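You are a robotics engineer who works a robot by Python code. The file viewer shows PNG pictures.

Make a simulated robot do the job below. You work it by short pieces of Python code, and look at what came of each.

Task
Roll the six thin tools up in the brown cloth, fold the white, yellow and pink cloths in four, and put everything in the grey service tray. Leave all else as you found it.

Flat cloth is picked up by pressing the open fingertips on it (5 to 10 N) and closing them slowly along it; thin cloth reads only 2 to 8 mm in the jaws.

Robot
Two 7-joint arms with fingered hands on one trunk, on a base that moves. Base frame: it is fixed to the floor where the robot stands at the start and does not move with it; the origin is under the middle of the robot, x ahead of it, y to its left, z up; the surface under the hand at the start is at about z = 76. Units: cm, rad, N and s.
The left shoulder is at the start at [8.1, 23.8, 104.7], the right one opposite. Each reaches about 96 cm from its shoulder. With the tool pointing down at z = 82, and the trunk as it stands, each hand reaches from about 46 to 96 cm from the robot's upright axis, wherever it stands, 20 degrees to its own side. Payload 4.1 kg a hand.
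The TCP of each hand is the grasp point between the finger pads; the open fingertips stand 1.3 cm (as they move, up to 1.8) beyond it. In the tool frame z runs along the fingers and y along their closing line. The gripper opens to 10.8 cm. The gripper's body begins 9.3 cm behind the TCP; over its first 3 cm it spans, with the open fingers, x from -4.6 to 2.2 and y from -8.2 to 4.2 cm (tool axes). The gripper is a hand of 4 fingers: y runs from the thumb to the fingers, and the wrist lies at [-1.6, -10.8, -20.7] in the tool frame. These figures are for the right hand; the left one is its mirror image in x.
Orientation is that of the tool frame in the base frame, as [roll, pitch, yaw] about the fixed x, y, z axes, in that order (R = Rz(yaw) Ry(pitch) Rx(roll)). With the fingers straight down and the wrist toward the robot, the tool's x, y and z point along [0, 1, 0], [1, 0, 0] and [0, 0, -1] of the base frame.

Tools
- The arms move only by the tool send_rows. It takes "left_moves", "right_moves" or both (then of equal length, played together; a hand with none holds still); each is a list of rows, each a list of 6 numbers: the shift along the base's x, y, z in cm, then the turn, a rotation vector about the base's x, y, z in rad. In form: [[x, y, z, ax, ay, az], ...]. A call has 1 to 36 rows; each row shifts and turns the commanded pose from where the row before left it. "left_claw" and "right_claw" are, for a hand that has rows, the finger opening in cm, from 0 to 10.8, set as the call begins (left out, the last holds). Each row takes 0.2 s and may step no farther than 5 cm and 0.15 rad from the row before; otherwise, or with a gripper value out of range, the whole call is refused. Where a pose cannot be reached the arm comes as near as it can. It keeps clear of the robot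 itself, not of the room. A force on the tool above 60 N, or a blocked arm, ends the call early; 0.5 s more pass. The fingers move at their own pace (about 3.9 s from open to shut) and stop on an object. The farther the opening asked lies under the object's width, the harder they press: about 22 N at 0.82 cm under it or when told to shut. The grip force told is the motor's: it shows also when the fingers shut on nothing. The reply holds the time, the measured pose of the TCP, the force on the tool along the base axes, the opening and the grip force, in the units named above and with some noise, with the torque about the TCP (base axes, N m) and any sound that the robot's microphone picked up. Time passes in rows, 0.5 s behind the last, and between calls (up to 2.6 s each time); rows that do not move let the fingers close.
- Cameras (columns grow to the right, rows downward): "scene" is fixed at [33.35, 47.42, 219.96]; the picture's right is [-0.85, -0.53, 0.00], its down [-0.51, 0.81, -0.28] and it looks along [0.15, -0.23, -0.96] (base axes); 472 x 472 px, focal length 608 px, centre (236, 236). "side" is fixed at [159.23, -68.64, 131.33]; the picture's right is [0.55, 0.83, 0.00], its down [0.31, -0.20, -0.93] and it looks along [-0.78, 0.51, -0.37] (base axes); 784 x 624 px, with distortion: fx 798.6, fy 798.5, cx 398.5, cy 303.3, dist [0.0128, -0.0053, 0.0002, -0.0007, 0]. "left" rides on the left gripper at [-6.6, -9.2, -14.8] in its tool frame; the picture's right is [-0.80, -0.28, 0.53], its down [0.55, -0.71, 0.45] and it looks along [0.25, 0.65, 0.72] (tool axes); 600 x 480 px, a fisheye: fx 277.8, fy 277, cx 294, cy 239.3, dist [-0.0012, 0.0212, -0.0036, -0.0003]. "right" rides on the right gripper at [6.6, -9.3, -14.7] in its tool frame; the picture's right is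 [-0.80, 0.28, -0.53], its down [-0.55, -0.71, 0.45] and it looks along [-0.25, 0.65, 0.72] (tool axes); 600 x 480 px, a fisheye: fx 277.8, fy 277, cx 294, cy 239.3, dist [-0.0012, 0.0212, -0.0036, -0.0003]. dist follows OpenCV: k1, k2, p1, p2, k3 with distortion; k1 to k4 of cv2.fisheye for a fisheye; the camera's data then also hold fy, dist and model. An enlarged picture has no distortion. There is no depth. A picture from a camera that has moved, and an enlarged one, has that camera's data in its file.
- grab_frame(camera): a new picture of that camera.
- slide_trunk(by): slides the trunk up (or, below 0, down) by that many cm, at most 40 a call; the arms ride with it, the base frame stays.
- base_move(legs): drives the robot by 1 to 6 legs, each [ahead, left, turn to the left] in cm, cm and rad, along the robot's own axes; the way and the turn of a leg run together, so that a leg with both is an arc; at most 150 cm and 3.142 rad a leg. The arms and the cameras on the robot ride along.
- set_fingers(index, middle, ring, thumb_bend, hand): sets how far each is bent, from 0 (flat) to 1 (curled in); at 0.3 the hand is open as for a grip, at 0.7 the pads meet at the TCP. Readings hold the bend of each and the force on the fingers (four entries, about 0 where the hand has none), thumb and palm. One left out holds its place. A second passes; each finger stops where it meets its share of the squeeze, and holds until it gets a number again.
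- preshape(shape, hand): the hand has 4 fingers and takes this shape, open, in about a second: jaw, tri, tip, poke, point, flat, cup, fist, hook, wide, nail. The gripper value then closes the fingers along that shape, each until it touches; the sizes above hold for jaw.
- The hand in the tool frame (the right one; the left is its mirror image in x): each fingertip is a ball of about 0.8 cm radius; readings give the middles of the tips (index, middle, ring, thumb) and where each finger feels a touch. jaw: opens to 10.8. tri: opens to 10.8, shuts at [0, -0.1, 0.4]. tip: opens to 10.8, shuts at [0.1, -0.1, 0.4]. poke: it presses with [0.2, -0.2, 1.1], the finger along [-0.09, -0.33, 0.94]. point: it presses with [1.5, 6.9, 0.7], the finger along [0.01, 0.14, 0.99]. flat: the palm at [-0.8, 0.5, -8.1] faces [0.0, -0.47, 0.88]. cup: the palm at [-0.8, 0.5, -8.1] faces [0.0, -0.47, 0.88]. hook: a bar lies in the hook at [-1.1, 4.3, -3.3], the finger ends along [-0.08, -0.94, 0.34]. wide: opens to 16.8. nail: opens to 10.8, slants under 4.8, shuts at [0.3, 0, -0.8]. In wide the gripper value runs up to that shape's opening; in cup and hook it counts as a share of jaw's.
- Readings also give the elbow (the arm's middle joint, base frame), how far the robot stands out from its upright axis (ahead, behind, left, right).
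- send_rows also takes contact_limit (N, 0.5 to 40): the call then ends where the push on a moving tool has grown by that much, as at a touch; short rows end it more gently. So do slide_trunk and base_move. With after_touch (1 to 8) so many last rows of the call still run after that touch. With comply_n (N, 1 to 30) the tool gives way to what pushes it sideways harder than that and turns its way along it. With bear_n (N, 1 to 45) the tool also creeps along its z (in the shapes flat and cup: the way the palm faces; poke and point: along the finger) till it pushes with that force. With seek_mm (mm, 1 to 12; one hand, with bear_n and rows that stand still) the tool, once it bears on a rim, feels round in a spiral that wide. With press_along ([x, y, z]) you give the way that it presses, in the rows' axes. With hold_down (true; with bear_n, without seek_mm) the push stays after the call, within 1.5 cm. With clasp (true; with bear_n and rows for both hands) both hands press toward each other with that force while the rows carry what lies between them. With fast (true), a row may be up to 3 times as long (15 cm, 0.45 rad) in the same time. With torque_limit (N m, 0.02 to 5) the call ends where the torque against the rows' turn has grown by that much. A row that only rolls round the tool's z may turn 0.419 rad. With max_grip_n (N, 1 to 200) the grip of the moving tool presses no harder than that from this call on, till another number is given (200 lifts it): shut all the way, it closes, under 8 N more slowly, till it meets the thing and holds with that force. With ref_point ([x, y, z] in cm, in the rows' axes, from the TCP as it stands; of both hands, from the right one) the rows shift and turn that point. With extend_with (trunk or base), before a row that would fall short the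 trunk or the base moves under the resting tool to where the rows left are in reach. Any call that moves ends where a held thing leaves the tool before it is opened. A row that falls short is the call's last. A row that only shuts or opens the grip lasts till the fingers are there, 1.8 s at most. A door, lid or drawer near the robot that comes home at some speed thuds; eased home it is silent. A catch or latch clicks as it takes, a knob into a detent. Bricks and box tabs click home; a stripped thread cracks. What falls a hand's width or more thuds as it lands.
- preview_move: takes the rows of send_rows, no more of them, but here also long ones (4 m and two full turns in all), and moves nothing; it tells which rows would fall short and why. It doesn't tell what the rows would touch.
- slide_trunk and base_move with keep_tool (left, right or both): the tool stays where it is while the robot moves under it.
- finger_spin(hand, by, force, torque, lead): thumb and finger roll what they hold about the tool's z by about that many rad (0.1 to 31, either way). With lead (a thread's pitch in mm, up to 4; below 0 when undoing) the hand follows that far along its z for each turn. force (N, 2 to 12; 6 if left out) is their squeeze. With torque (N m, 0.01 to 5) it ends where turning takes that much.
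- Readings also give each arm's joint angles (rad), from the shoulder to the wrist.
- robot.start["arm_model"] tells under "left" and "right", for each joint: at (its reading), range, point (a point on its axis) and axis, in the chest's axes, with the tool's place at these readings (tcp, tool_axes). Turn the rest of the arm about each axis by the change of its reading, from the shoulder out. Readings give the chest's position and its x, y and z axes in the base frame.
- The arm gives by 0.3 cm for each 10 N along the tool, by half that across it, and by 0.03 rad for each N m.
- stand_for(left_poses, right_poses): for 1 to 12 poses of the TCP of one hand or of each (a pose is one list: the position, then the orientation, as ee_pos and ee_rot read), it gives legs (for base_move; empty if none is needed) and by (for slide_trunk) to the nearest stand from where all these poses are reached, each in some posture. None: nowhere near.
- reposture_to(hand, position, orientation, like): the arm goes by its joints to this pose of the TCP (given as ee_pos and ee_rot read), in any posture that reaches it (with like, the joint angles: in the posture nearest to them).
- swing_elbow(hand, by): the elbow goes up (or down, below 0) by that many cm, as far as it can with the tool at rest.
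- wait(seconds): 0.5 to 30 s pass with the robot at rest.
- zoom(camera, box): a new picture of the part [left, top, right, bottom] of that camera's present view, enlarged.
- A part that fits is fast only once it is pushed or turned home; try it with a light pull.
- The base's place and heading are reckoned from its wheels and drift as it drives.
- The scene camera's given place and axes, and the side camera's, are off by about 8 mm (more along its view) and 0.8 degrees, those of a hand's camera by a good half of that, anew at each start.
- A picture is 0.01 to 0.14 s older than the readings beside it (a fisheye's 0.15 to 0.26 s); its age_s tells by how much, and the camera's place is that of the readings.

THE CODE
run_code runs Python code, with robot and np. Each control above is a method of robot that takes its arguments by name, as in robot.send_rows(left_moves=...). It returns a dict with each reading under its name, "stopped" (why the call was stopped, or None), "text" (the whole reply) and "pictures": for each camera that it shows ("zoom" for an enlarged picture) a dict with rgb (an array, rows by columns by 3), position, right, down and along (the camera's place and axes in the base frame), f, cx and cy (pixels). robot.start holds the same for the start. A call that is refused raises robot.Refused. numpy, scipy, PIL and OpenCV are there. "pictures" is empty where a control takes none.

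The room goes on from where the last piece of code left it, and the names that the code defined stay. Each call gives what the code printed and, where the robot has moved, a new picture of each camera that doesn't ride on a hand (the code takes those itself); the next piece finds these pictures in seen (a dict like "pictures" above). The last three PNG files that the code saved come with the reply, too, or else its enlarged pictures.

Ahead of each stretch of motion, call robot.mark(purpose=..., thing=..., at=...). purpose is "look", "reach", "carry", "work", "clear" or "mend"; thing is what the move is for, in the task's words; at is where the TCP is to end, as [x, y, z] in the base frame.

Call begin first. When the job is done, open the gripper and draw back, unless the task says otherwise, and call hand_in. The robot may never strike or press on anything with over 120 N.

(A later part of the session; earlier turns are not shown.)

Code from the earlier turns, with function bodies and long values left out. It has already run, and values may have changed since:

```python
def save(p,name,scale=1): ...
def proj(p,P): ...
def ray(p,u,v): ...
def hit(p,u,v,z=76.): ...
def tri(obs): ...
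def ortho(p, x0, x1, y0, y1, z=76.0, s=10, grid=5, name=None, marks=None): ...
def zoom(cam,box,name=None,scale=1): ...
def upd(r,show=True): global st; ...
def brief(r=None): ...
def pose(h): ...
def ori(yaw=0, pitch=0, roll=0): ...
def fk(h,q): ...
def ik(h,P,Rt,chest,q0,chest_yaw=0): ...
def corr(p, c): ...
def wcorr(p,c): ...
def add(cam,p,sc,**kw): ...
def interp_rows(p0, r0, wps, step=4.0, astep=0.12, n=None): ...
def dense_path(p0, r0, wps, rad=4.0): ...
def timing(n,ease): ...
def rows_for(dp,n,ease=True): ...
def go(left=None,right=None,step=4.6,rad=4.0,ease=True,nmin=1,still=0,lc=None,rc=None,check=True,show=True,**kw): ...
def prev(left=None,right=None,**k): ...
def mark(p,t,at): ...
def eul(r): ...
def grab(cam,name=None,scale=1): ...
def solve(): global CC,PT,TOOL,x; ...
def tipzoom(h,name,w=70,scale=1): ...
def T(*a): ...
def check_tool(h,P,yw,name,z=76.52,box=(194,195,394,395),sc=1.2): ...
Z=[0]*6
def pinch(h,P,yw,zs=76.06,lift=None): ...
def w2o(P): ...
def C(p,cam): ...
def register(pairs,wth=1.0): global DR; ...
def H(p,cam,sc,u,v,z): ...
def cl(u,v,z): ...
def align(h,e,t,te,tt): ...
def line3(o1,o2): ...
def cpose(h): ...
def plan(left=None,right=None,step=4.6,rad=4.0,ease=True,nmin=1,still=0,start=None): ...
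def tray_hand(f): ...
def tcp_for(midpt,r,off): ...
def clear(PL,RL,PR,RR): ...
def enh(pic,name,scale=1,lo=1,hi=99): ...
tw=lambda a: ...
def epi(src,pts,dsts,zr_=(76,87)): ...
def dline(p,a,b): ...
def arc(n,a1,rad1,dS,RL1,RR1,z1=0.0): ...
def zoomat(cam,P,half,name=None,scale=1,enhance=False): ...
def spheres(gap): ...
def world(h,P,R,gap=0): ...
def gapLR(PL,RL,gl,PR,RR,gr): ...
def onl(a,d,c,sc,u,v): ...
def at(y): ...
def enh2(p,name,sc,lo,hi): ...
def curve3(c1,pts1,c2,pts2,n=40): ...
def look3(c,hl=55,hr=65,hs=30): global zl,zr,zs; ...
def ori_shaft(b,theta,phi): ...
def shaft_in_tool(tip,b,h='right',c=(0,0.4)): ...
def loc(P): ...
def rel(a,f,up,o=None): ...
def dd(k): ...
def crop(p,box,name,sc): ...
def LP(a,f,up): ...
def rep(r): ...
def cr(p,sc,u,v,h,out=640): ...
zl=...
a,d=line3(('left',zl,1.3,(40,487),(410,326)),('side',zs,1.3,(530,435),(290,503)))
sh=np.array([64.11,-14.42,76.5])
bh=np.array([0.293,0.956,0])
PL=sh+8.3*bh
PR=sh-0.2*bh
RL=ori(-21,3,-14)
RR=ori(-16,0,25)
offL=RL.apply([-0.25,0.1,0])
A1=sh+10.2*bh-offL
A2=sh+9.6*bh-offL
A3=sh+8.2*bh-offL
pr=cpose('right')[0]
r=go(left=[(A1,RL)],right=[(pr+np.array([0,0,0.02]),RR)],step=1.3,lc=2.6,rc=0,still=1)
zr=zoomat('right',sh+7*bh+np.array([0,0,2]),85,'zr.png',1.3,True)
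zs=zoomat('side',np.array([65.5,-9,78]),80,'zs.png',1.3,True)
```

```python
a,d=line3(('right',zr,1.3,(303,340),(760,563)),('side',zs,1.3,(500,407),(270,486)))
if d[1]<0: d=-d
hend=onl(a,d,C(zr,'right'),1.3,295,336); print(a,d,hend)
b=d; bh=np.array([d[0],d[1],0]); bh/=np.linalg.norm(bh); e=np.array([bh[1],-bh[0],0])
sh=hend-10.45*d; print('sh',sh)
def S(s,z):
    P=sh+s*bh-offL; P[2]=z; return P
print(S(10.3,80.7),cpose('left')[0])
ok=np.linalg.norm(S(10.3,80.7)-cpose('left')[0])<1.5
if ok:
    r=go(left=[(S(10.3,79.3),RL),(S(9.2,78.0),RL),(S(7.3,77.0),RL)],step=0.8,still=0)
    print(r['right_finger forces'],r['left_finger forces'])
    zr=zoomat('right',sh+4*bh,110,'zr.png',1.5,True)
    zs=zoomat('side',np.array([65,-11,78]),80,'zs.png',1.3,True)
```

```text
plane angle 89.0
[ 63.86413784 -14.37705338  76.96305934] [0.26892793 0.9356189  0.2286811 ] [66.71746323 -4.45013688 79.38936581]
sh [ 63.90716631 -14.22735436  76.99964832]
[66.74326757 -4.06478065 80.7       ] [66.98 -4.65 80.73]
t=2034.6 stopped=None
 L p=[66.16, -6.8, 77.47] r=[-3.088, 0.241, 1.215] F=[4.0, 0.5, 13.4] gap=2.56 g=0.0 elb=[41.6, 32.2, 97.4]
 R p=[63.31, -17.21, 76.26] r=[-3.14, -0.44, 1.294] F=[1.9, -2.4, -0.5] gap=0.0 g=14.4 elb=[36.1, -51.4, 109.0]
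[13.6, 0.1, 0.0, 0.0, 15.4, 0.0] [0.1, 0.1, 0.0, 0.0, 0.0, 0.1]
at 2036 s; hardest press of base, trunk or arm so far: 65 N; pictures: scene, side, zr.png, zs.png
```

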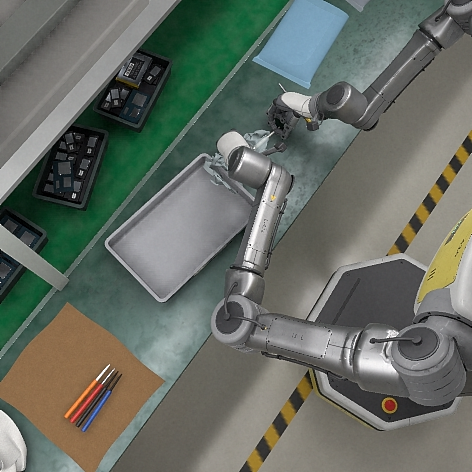

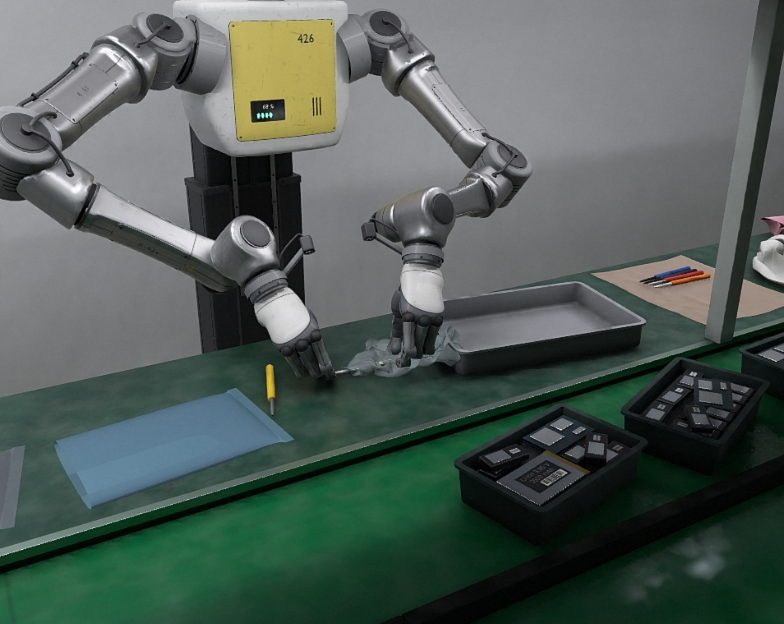

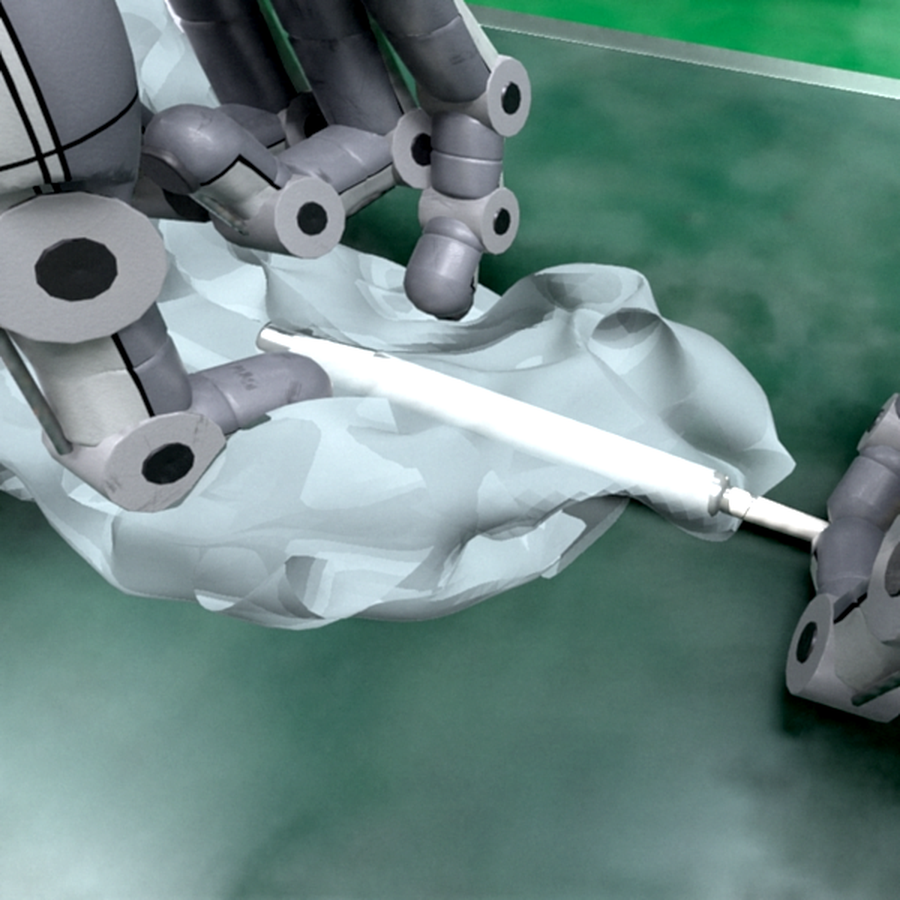

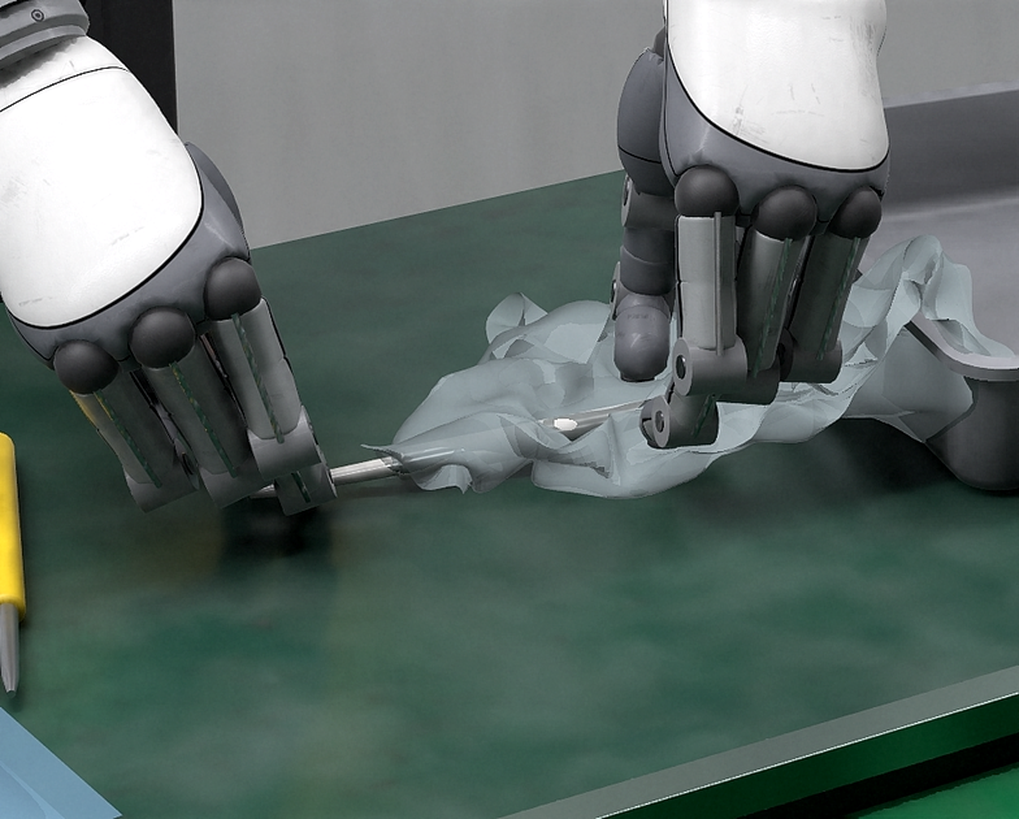

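```python
pl,Rl=cpose('left'); pr,_=cpose('right')
RR2=ori(-16,0,33); RL2=ori(-21,3,-17)
print(gapLR(pl,RL,2.6,pr+2.4*bh,ori(-16,0,29),0),gapLR(pl,RL,2.6,pr+4.8*bh,RR2,0),gapLR(pl,RL2,2.6,pr+4.8*bh,RR2,0))
r=go(right=[(pr+2.4*bh+np.array([0,0,0.05]),ori(-16,0,29))],step=0.6,still=0)
print(r['right_finger forces'],r['left_finger forces'])
zr=zoomat('right',sh+4*bh,130,'zr.png',1.5,True)
zl=zoomat('left',sh+1*bh,100,'zl.png',1.3,True)
zs=zoomat('side',np.array([65,-10,78]),80,'zs.png',1.3,True)
```

```text
(3.7, 15, 15) (2.5, 15, 15) (3.3, 15, 15)
t=2040.1 stopped=None
 L p=[66.14, -6.83, 77.44] r=[-3.086, 0.241, 1.216] F=[3.4, 0.8, 12.4] gap=2.57 g=0.0 elb=[41.6, 32.2, 97.4]
 R p=[63.93, -15.05, 76.24] r=[3.142, -0.503, 1.29] F=[1.3, -7.1, -2.4] gap=0.0 g=22.2 elb=[36.3, -50.6, 107.3]
[24.5, 0.0, 0.0, 0.0, 25.2, 0.1] [0.1, 0.1, 0.0, 0.0, 0.0, 0.0]
at 2042 s; hardest press of base, trunk or arm so far: 65 N; pictures: scene, side, zr.png, zl.png, zs.png
```

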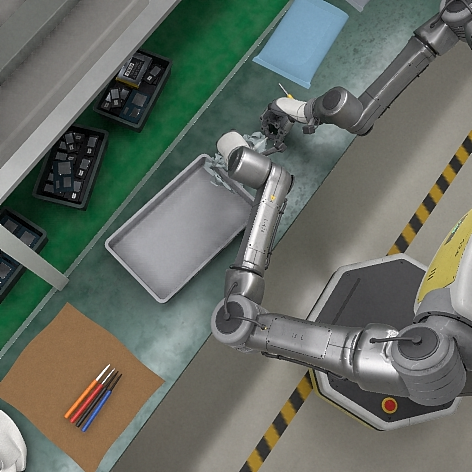

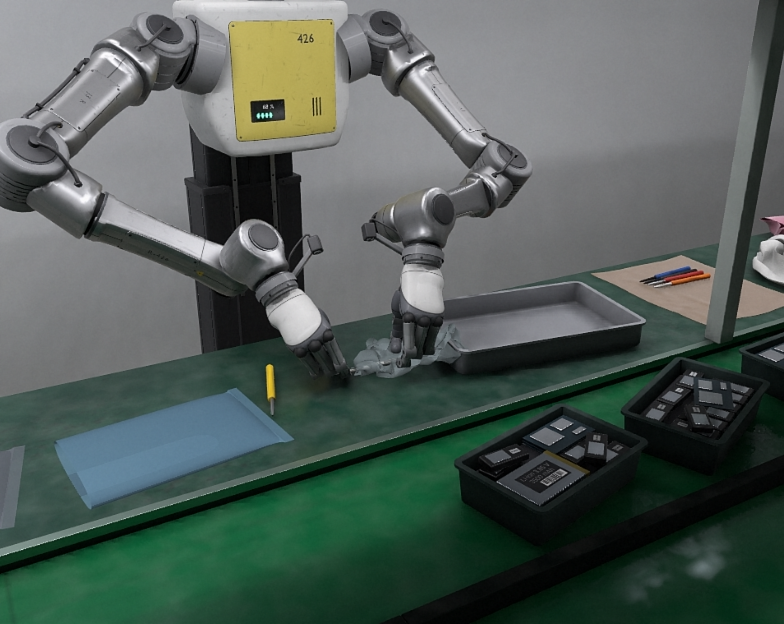

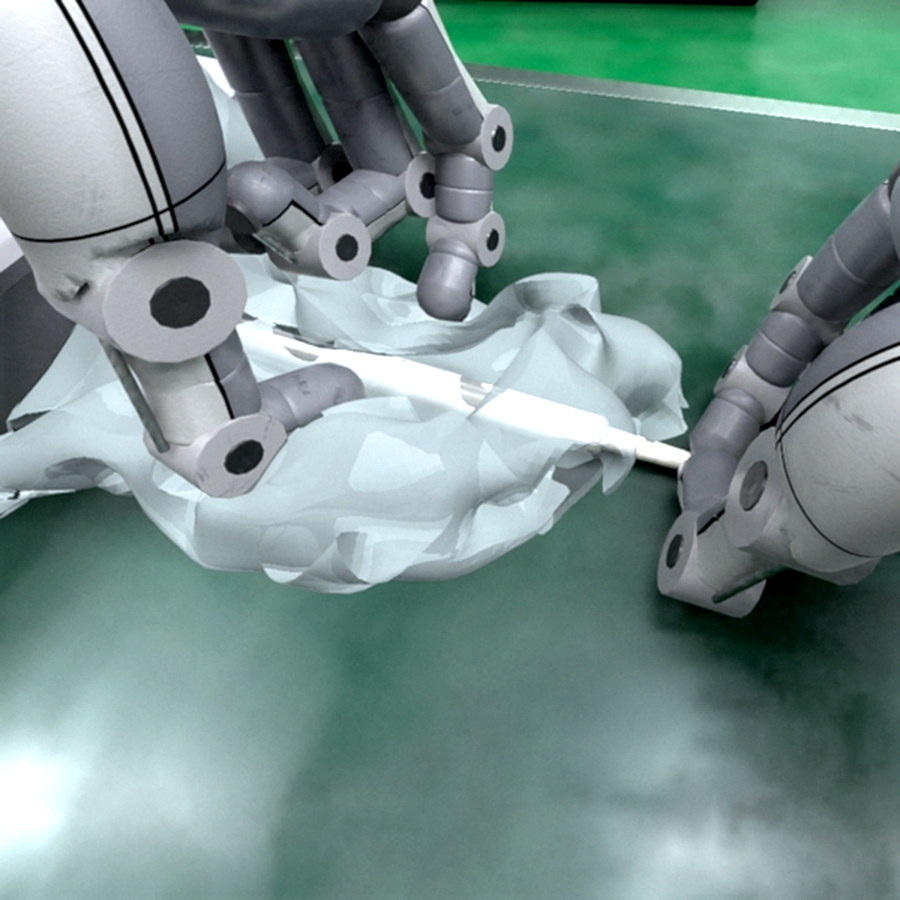

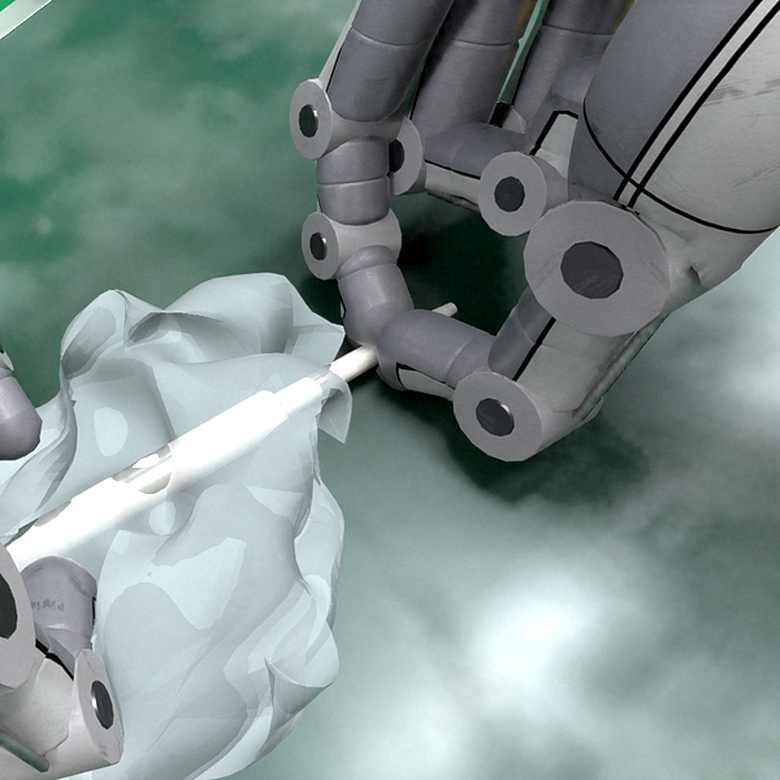

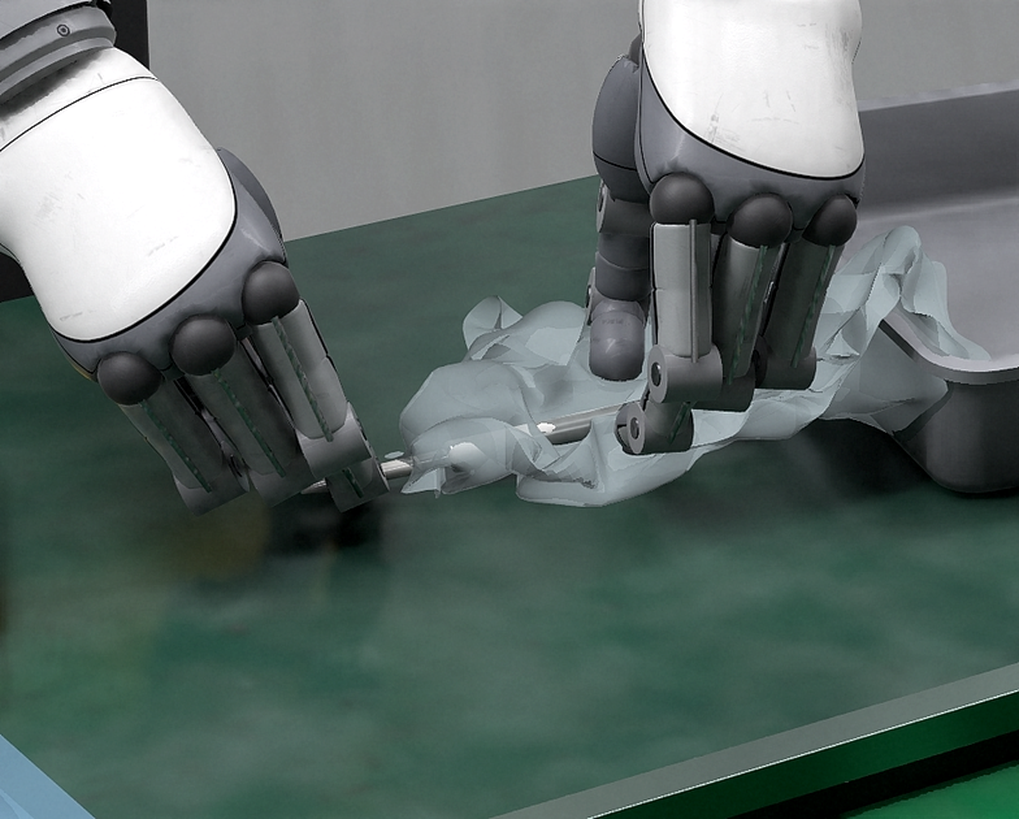

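```python
pr,_=cpose('right')
r=go(right=[(pr+2.6*bh+np.array([0,0,0.08]),ori(-16,0,31))],step=0.55,still=0)
print(r['right_finger forces'],r['left_finger forces'])
zr=zoomat('right',sh+4*bh,100,'zr.png',1.5,True)
zl=zoomat('left',sh+3*bh,100,'zl.png',1.5,True)
zs=zoomat('side',np.array([65.5,-8,78]),70,'zs.png',1.3,True)
```

```text
t=2046.3 stopped=None
 L p=[66.25, -6.54, 77.32] r=[-3.086, 0.241, 1.216] F=[4.9, 7.8, 9.0] gap=2.55 g=0.1 elb=[41.6, 32.4, 97.3]
 R p=[64.7, -12.89, 76.26] r=[-3.139, -0.538, 1.287] F=[-1.4, -13.7, -2.1] gap=0.0 g=22.0 elb=[37.1, -49.4, 106.4]
[24.2, 0.0, 0.1, 0.0, 26.8, 0.0] [0.1, 0.0, 0.0, 0.0, 0.1, 0.0]
at 2048 s; hardest press of base, trunk or arm so far: 65 N; pictures: scene, side, zr.png, zl.png, zs.png
```

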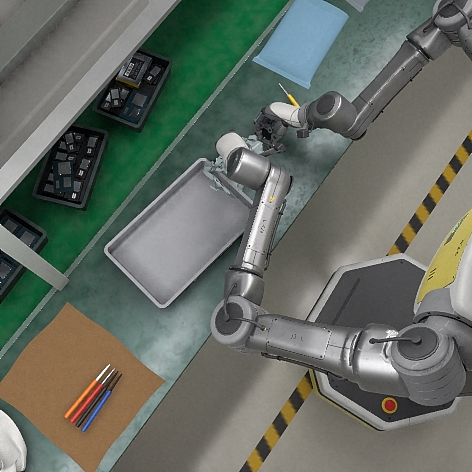

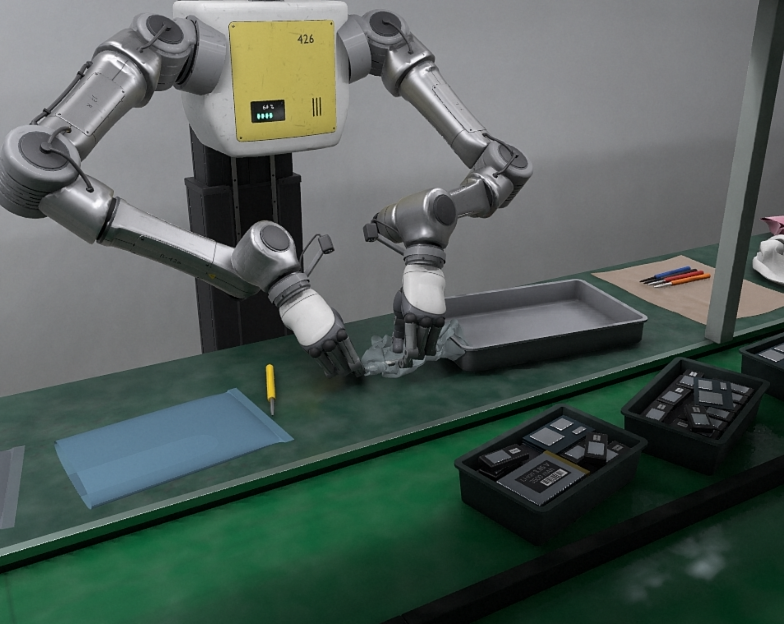

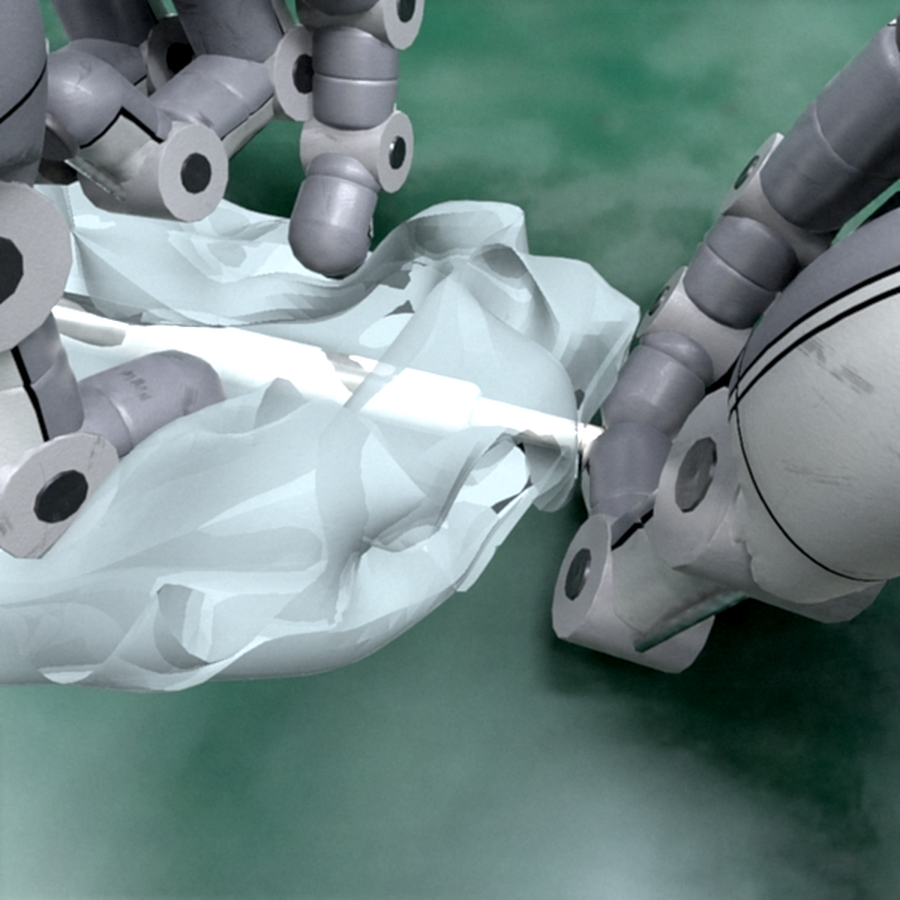

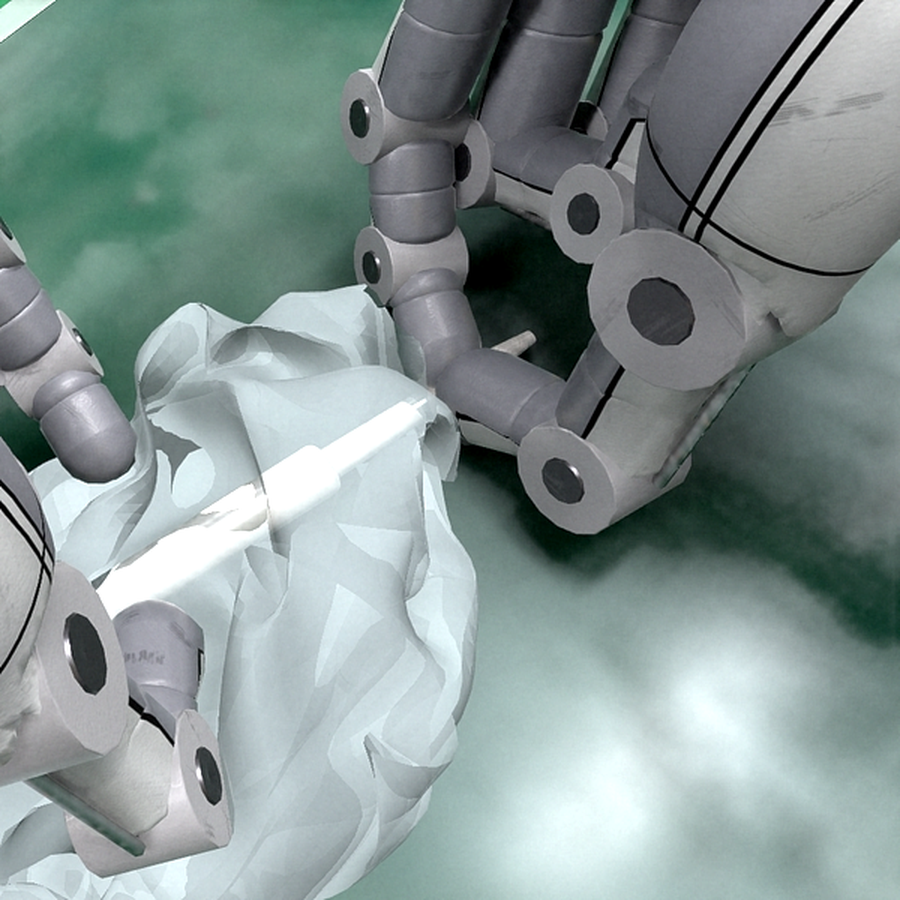

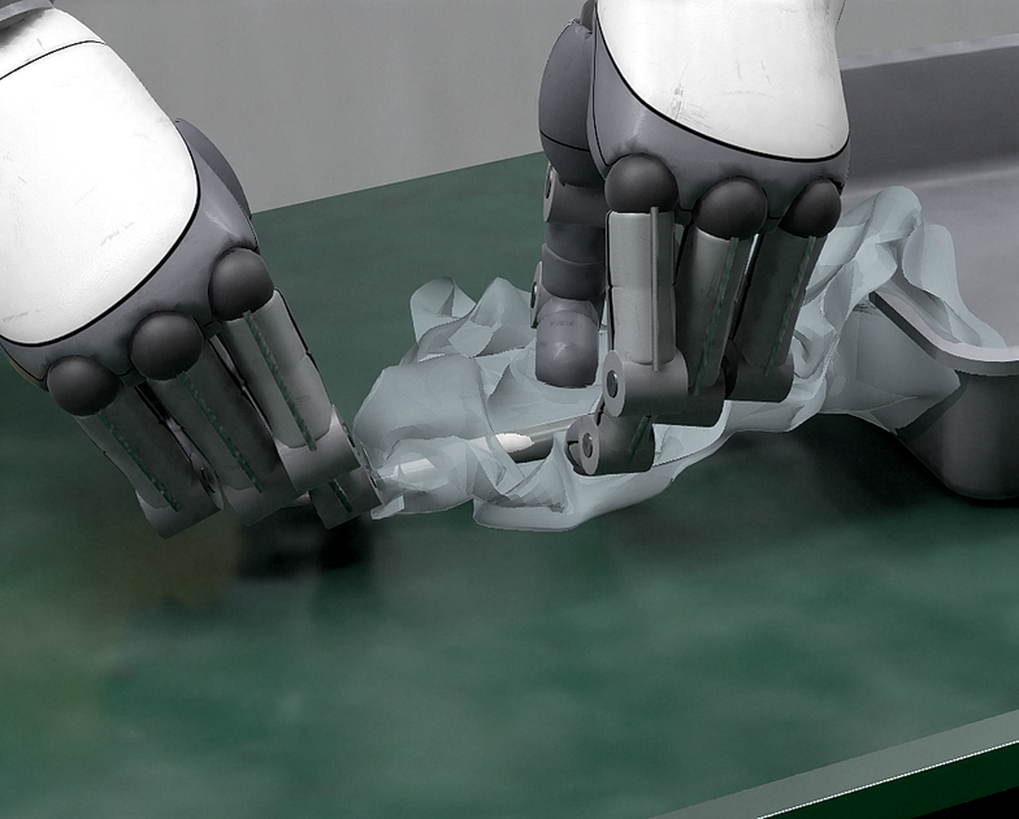

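```python
a,d=line3(('left',zl,1.5,(110,603),(534,338)),('side',zs,1.3,(560,436),(400,470)))
if d[1]<0: d=-d
print(a,d)
tip=onl(a,d,C(zl,'left'),1.5,535,337); sh=onl(a,d,C(zl,'left'),1.5,328,467); print('tip',tip,'sh',sh)
print('sh T',T(('left',zl,1.5,328,467),('right',zr,1.5,476,408)))
print('eye T',T(('left',zl,1.5,428,404),('right',zr,1.5,580,434)))
print('h T',T(('left',zl,1.5,262,497),('right',zr,1.5,365,385)))
pl,Rl=pose('left'); 
for s in (3,4,5): print(s,sh+s*d,Rl.inv().apply(sh+s*d-pl))
print(r['left_fingertips'],r['right_fingertips'],r['right_touch'])
```

```text
plane angle 87.0
[ 64.14070874 -14.61996552  76.65002675] [0.19172564 0.98036974 0.04600491]
tip [ 64.1598813  -14.52192855  76.65462724] sh [ 65.03223298 -10.06124624  76.86394957]
sh T (array([ 65.07, -10.08,  76.87]), array([0.05, 0.05]))
eye T (array([ 64.31, -11.94,  77.49]), array([0.01, 0.01]))
h T (array([64.67, -8.54, 78.34]), array([0.13, 0.13]))
3 [65.60740991 -7.12013702 77.00196429] [-0.6691597  -0.37307352  0.51348725]
4 [65.79913555 -6.13976728 77.04796919] [ 0.27728198 -0.54917774  0.24286675]
5 [65.99086119 -5.15939754 77.0939741 ] [ 1.22372366 -0.72528196 -0.02775374]
[[-0.08, 1.99, -0.73], [0.96, -0.43, -5.13], [2.78, -0.72, -6.03], [0.02, -2.32, -0.82]] [[0.38, 0.48, -0.68], [-0.88, -0.24, -6.45], [-2.72, -0.32, -6.96], [0.16, -0.8, -0.78]] [[0.28, 0.1, -0.33], None, None, [0.55, -0.36, -0.06]]
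at 2048 s; hardest press of base, trunk or arm so far: 65 N; pictures: none, as the robot has not moved
```

```python
b=d; bh=np.array([d[0],d[1],0]); bh/=np.linalg.norm(bh); e=np.array([bh[1],-bh[0],0])
sft=-0.2*e
r=robot.send_rows(left_moves=[[sft[0],sft[1],-0.35,0,0,0],[sft[0],sft[1],-0.35,0,0,0],Z,Z],bear_n=22,press_along=[0,0,-1]); upd(r,True)
r=robot.send_rows(left_moves=[Z]*5,left_claw=0,max_grip_n=45,bear_n=18,press_along=[0,0,-1]); upd(r,True)
print(r['left_finger forces'],r['left_fingertips'],r['left_touch'],r['right_finger forces'])
zr=zoomat('right',sh+2*bh,100,'zr.png',1.5,True)
zl=zoomat('left',sh+0*bh,100,'zl.png',1.5,True)
zs=zoomat('side',np.array([65.5,-8,78]),70,'zs.png',1.3,True)
```

```text
t=2052.4 stopped=None
 L p=[66.03, -6.55, 76.9] r=[-3.091, 0.241, 1.213] F=[6.5, 6.4, 21.1] gap=2.69 g=0.1 elb=[41.3, 32.4, 97.0]
 R p=[64.68, -12.74, 76.27] r=[-3.139, -0.538, 1.289] F=[-0.2, -10.7, -2.0] gap=0.0 g=21.7 elb=[37.2, -49.3, 106.4]
t=2055.2 stopped=None
 L p=[65.9, -6.4, 76.83] r=[-3.086, 0.242, 1.219] F=[3.4, 12.0, 18.0] gap=1.2 g=22.1 elb=[41.2, 32.4, 96.9]
 R p=[64.66, -12.73, 76.21] r=[-3.137, -0.536, 1.286] F=[-0.4, -11.0, -2.0] gap=0.0 g=22.3 elb=[37.2, -49.3, 106.3]
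[0.1, 0.0, 0.0, 0.1, 5.8, 0.1] [[-0.84, 0.67, -1.21], [0.86, -0.27, -6.33], [2.66, -0.5, -7.08], [-0.17, -0.98, -1.13]] [None, None, None, [0.35, -0.29, -0.32]] [24.5, 0.0, 0.0, 0.0, 28.4, 0.1]
at 2057 s; hardest press of base, trunk or arm so far: 65 N; pictures: scene, side, zr.png, zl.png, zs.png
```

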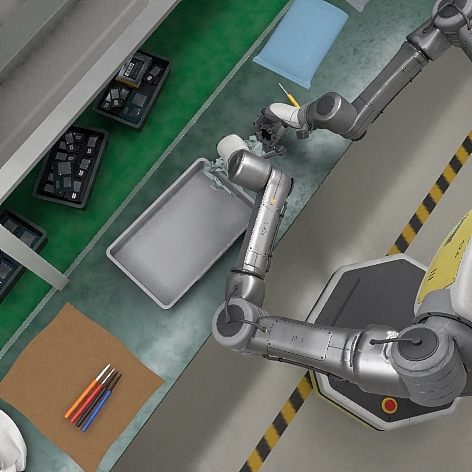

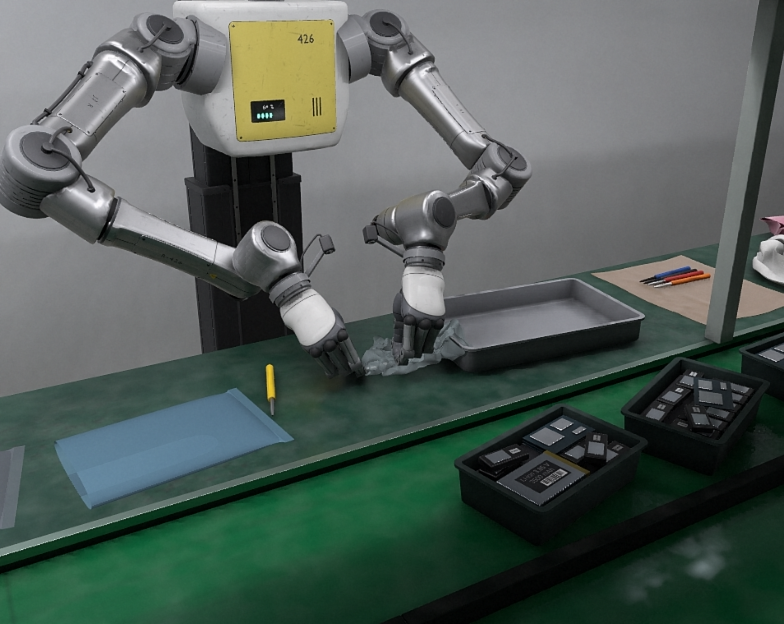

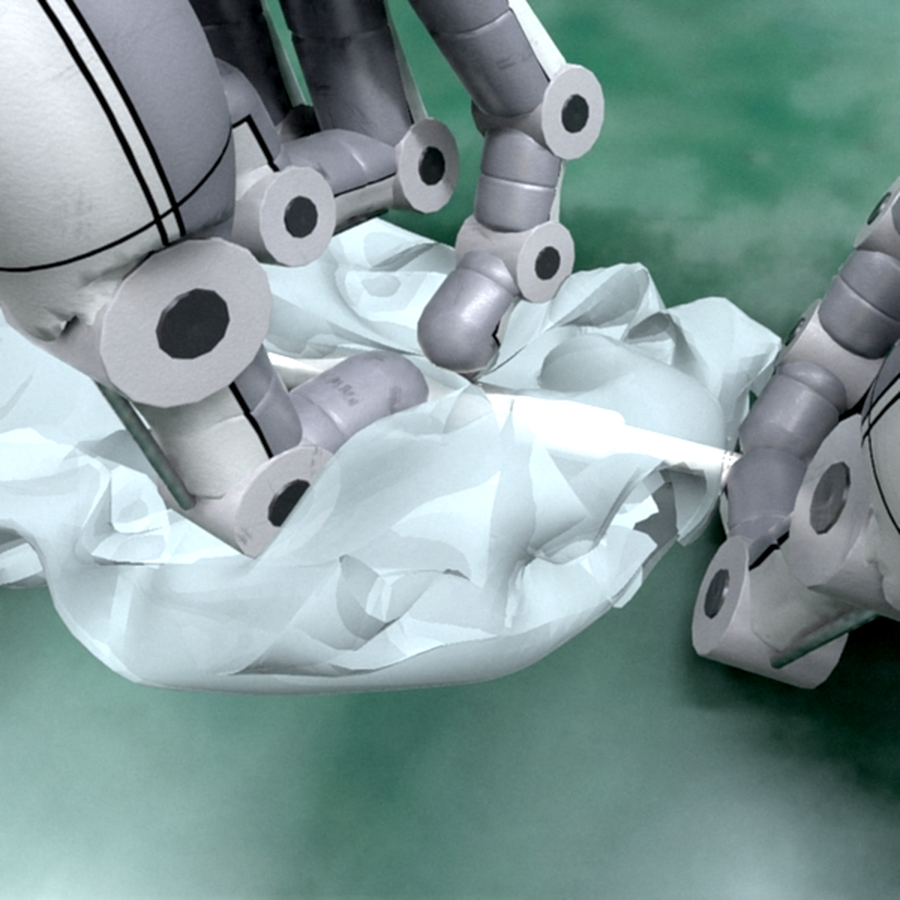

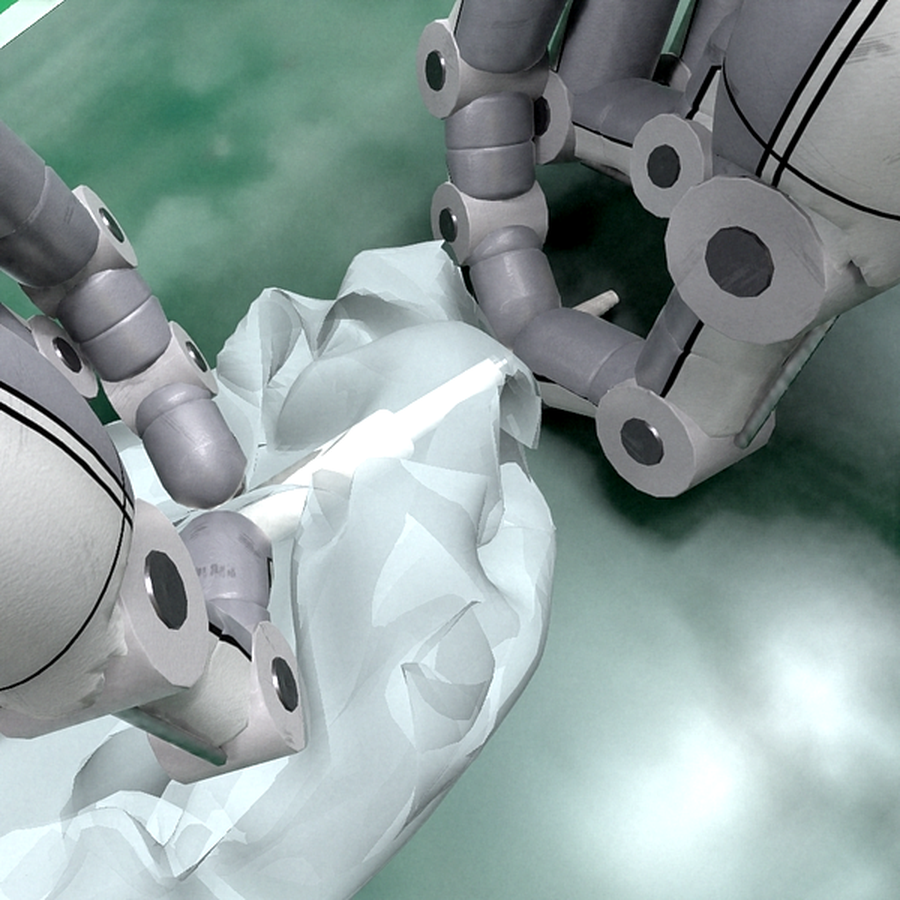

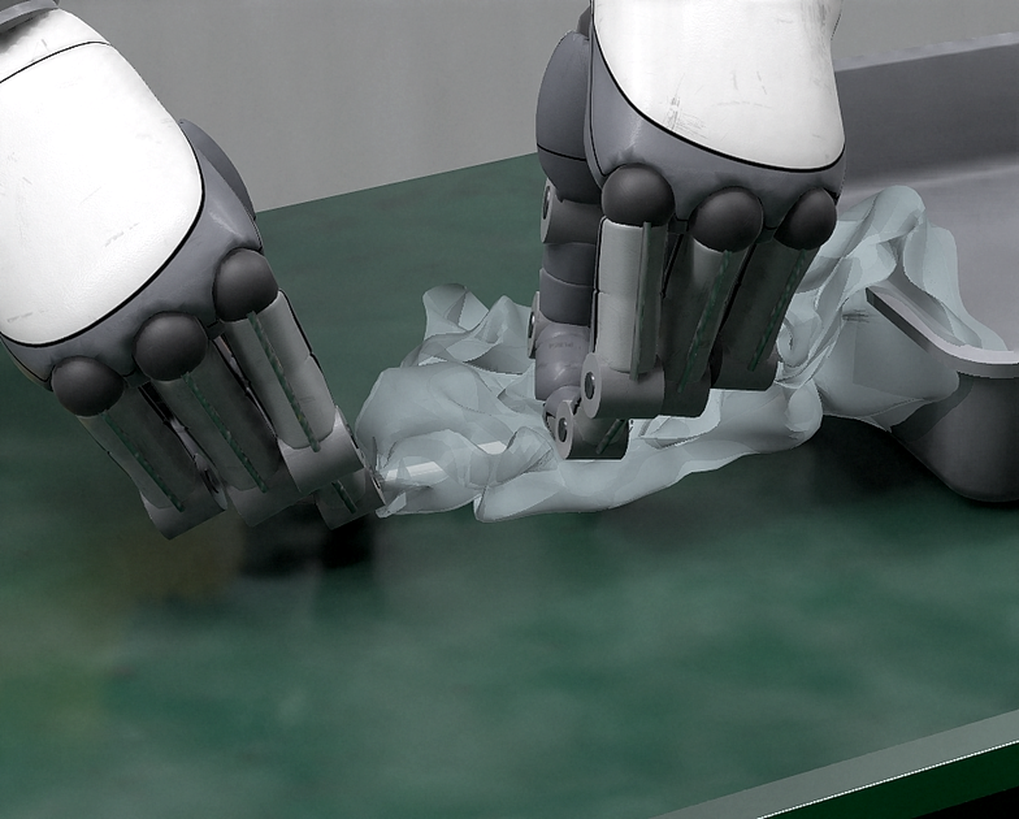

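```python
pr,Rr=cpose('right')
r=robot.send_rows(right_moves=[Z]*2,right_claw=2.4); upd(r,False)
r=go(right=[(pr-1.6*bh+np.array([0,0,0.3]),None),(pr-2.6*bh+np.array([0,0,2.2]),None)],step=1.0,still=0)
print(r['left_finger forces'],r['left_touch'])
zr=zoomat('right',sh-2*bh,75,'zr.png',1.5,True)
zl=zoomat('left',sh-2*bh,75,'zl.png',1.5,True)
zs=zoomat('side',sh-1*bh,55,'zs.png',1.3,True)
```

```text
t=2064.0 stopped=None
 L p=[65.77, -6.66, 76.9] r=[-3.089, 0.244, 1.213] F=[0.3, 4.5, 19.2] gap=0.67 g=22.1 elb=[41.2, 32.31, 96.9]
 R p=[64.19, -15.22, 78.35] r=[-3.14, -0.543, 1.289] F=[2.4, -2.2, -2.4] gap=2.36 g=0.1 elb=[35.7, -51.5, 108.2]
[0.1, 0.1, 0.0, 0.0, 1.1, 0.0] [None, None, None, [0.25, -0.12, -0.31]]
at 2066 s; hardest press of base, trunk or arm so far: 65 N; pictures: scene, side, zr.png, zl.png, zs.png
```

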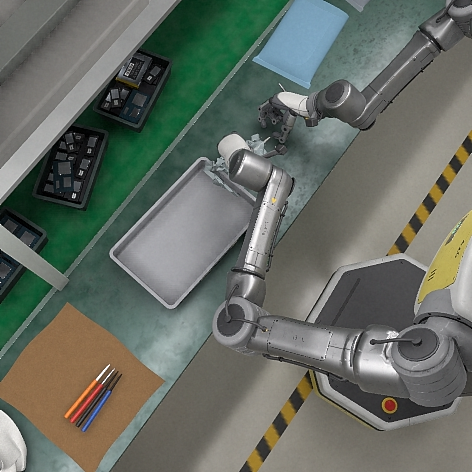

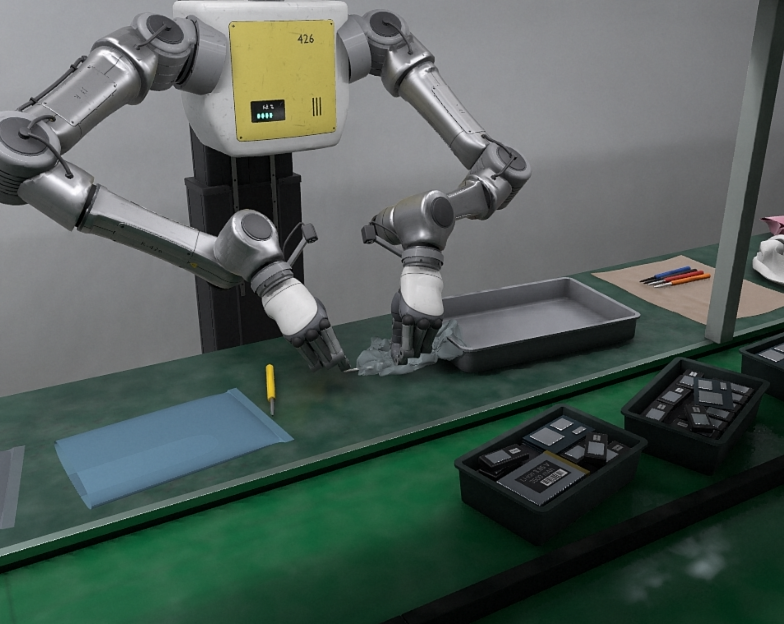

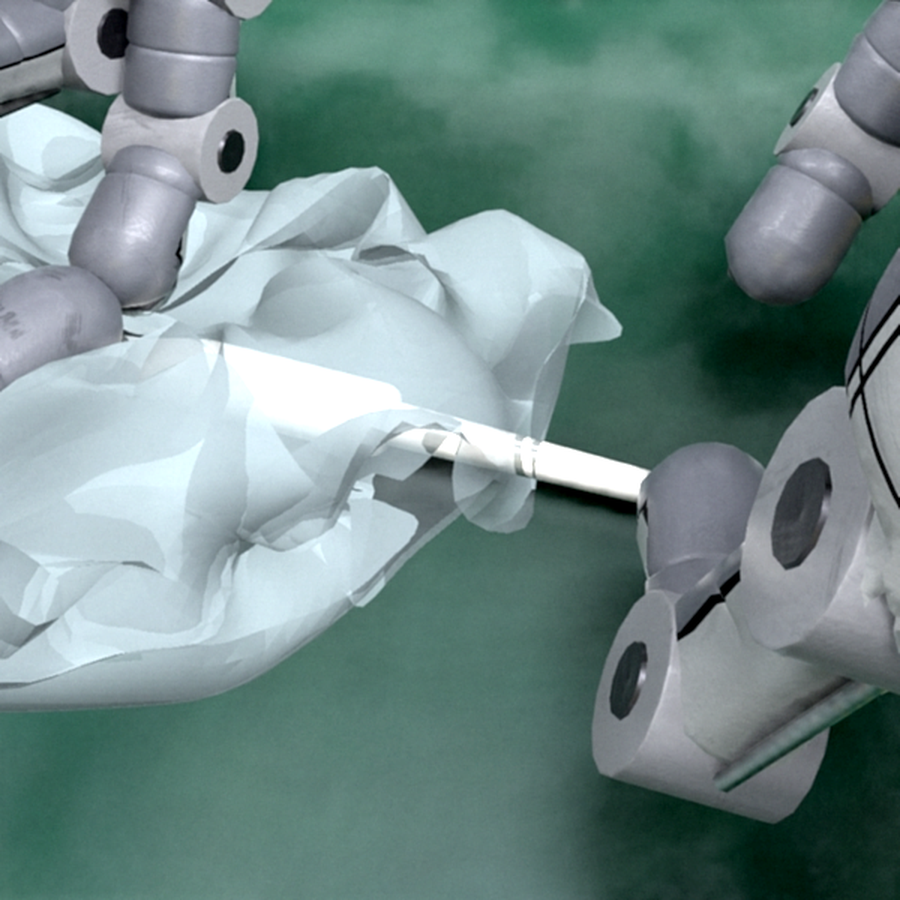

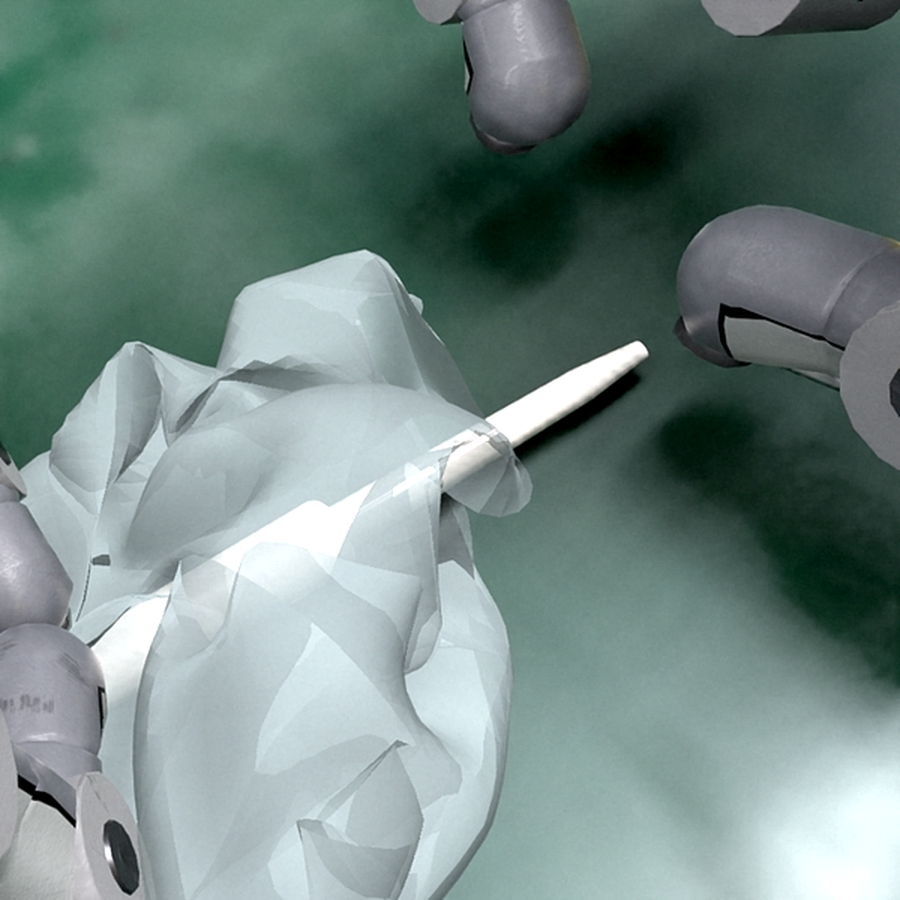

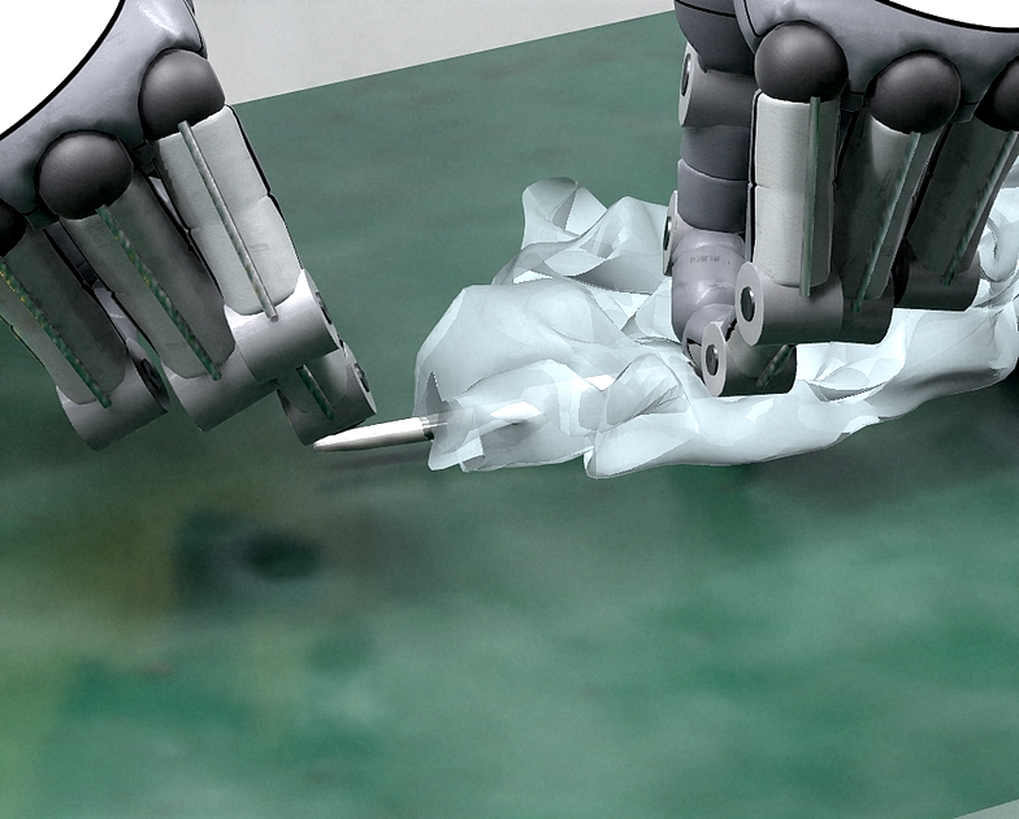

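```python
tip,res=T(('left',zl,1.5,644,349),('side',zs,1.3,314,446)); print('tip',tip,res)
a,d=line3(('left',zl,1.5,(340,522),(644,349)),('side',zs,1.3,(430,428),(314,446)))
if d[1]<0: d=-d
print(a,d)
print('sh T',T(('left',zl,1.5,335,525),('right',zr,1.5,400,412)))
print('eye',onl(a,d,C(zl,'left'),1.5,500,437),onl(a,d,C(zr,'right'),1.5,535,459))
print('V1flap',T(('left',zl,1.5,520,512),('right',zr,1.5,510,532)))
print('apex',T(('left',zl,1.5,420,303),('right',zr,1.5,622,333),('side',zs,1.3,430,469)))
print('far corner',T(('left',zl,1.5,368,251),('right',zr,1.5,505,210)))
print('hem near',T(('left',zl,1.5,432,455),('right',zr,1.5,420,412)))
```

```text
tip [ 63.46 -15.01  76.5 ] [0.04 0.04]
plane angle 89.0
[ 63.6186662 -14.3780158  76.4959048] [0.24939339 0.96826046 0.01657188]
sh T (array([ 64.72, -10.7 ,  76.44]), array([0.08, 0.08]))
eye [ 63.98278055 -12.96435553  76.52009974] [ 64.0600925  -12.66419479  76.52523702]
V1flap (array([ 63.18, -12.41,  76.18]), array([0.02, 0.02]))
apex (array([ 66.02, -13.74,  76.74]), array([0.04, 0.02, 0.02]))
far corner (array([ 65.14, -12.37,  80.42]), array([0.19, 0.19]))
hem near (array([ 63.47, -11.45,  78.71]), array([0.04, 0.04]))
at 2066 s; hardest press of base, trunk or arm so far: 65 N; pictures: none, as the robot has not moved
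```

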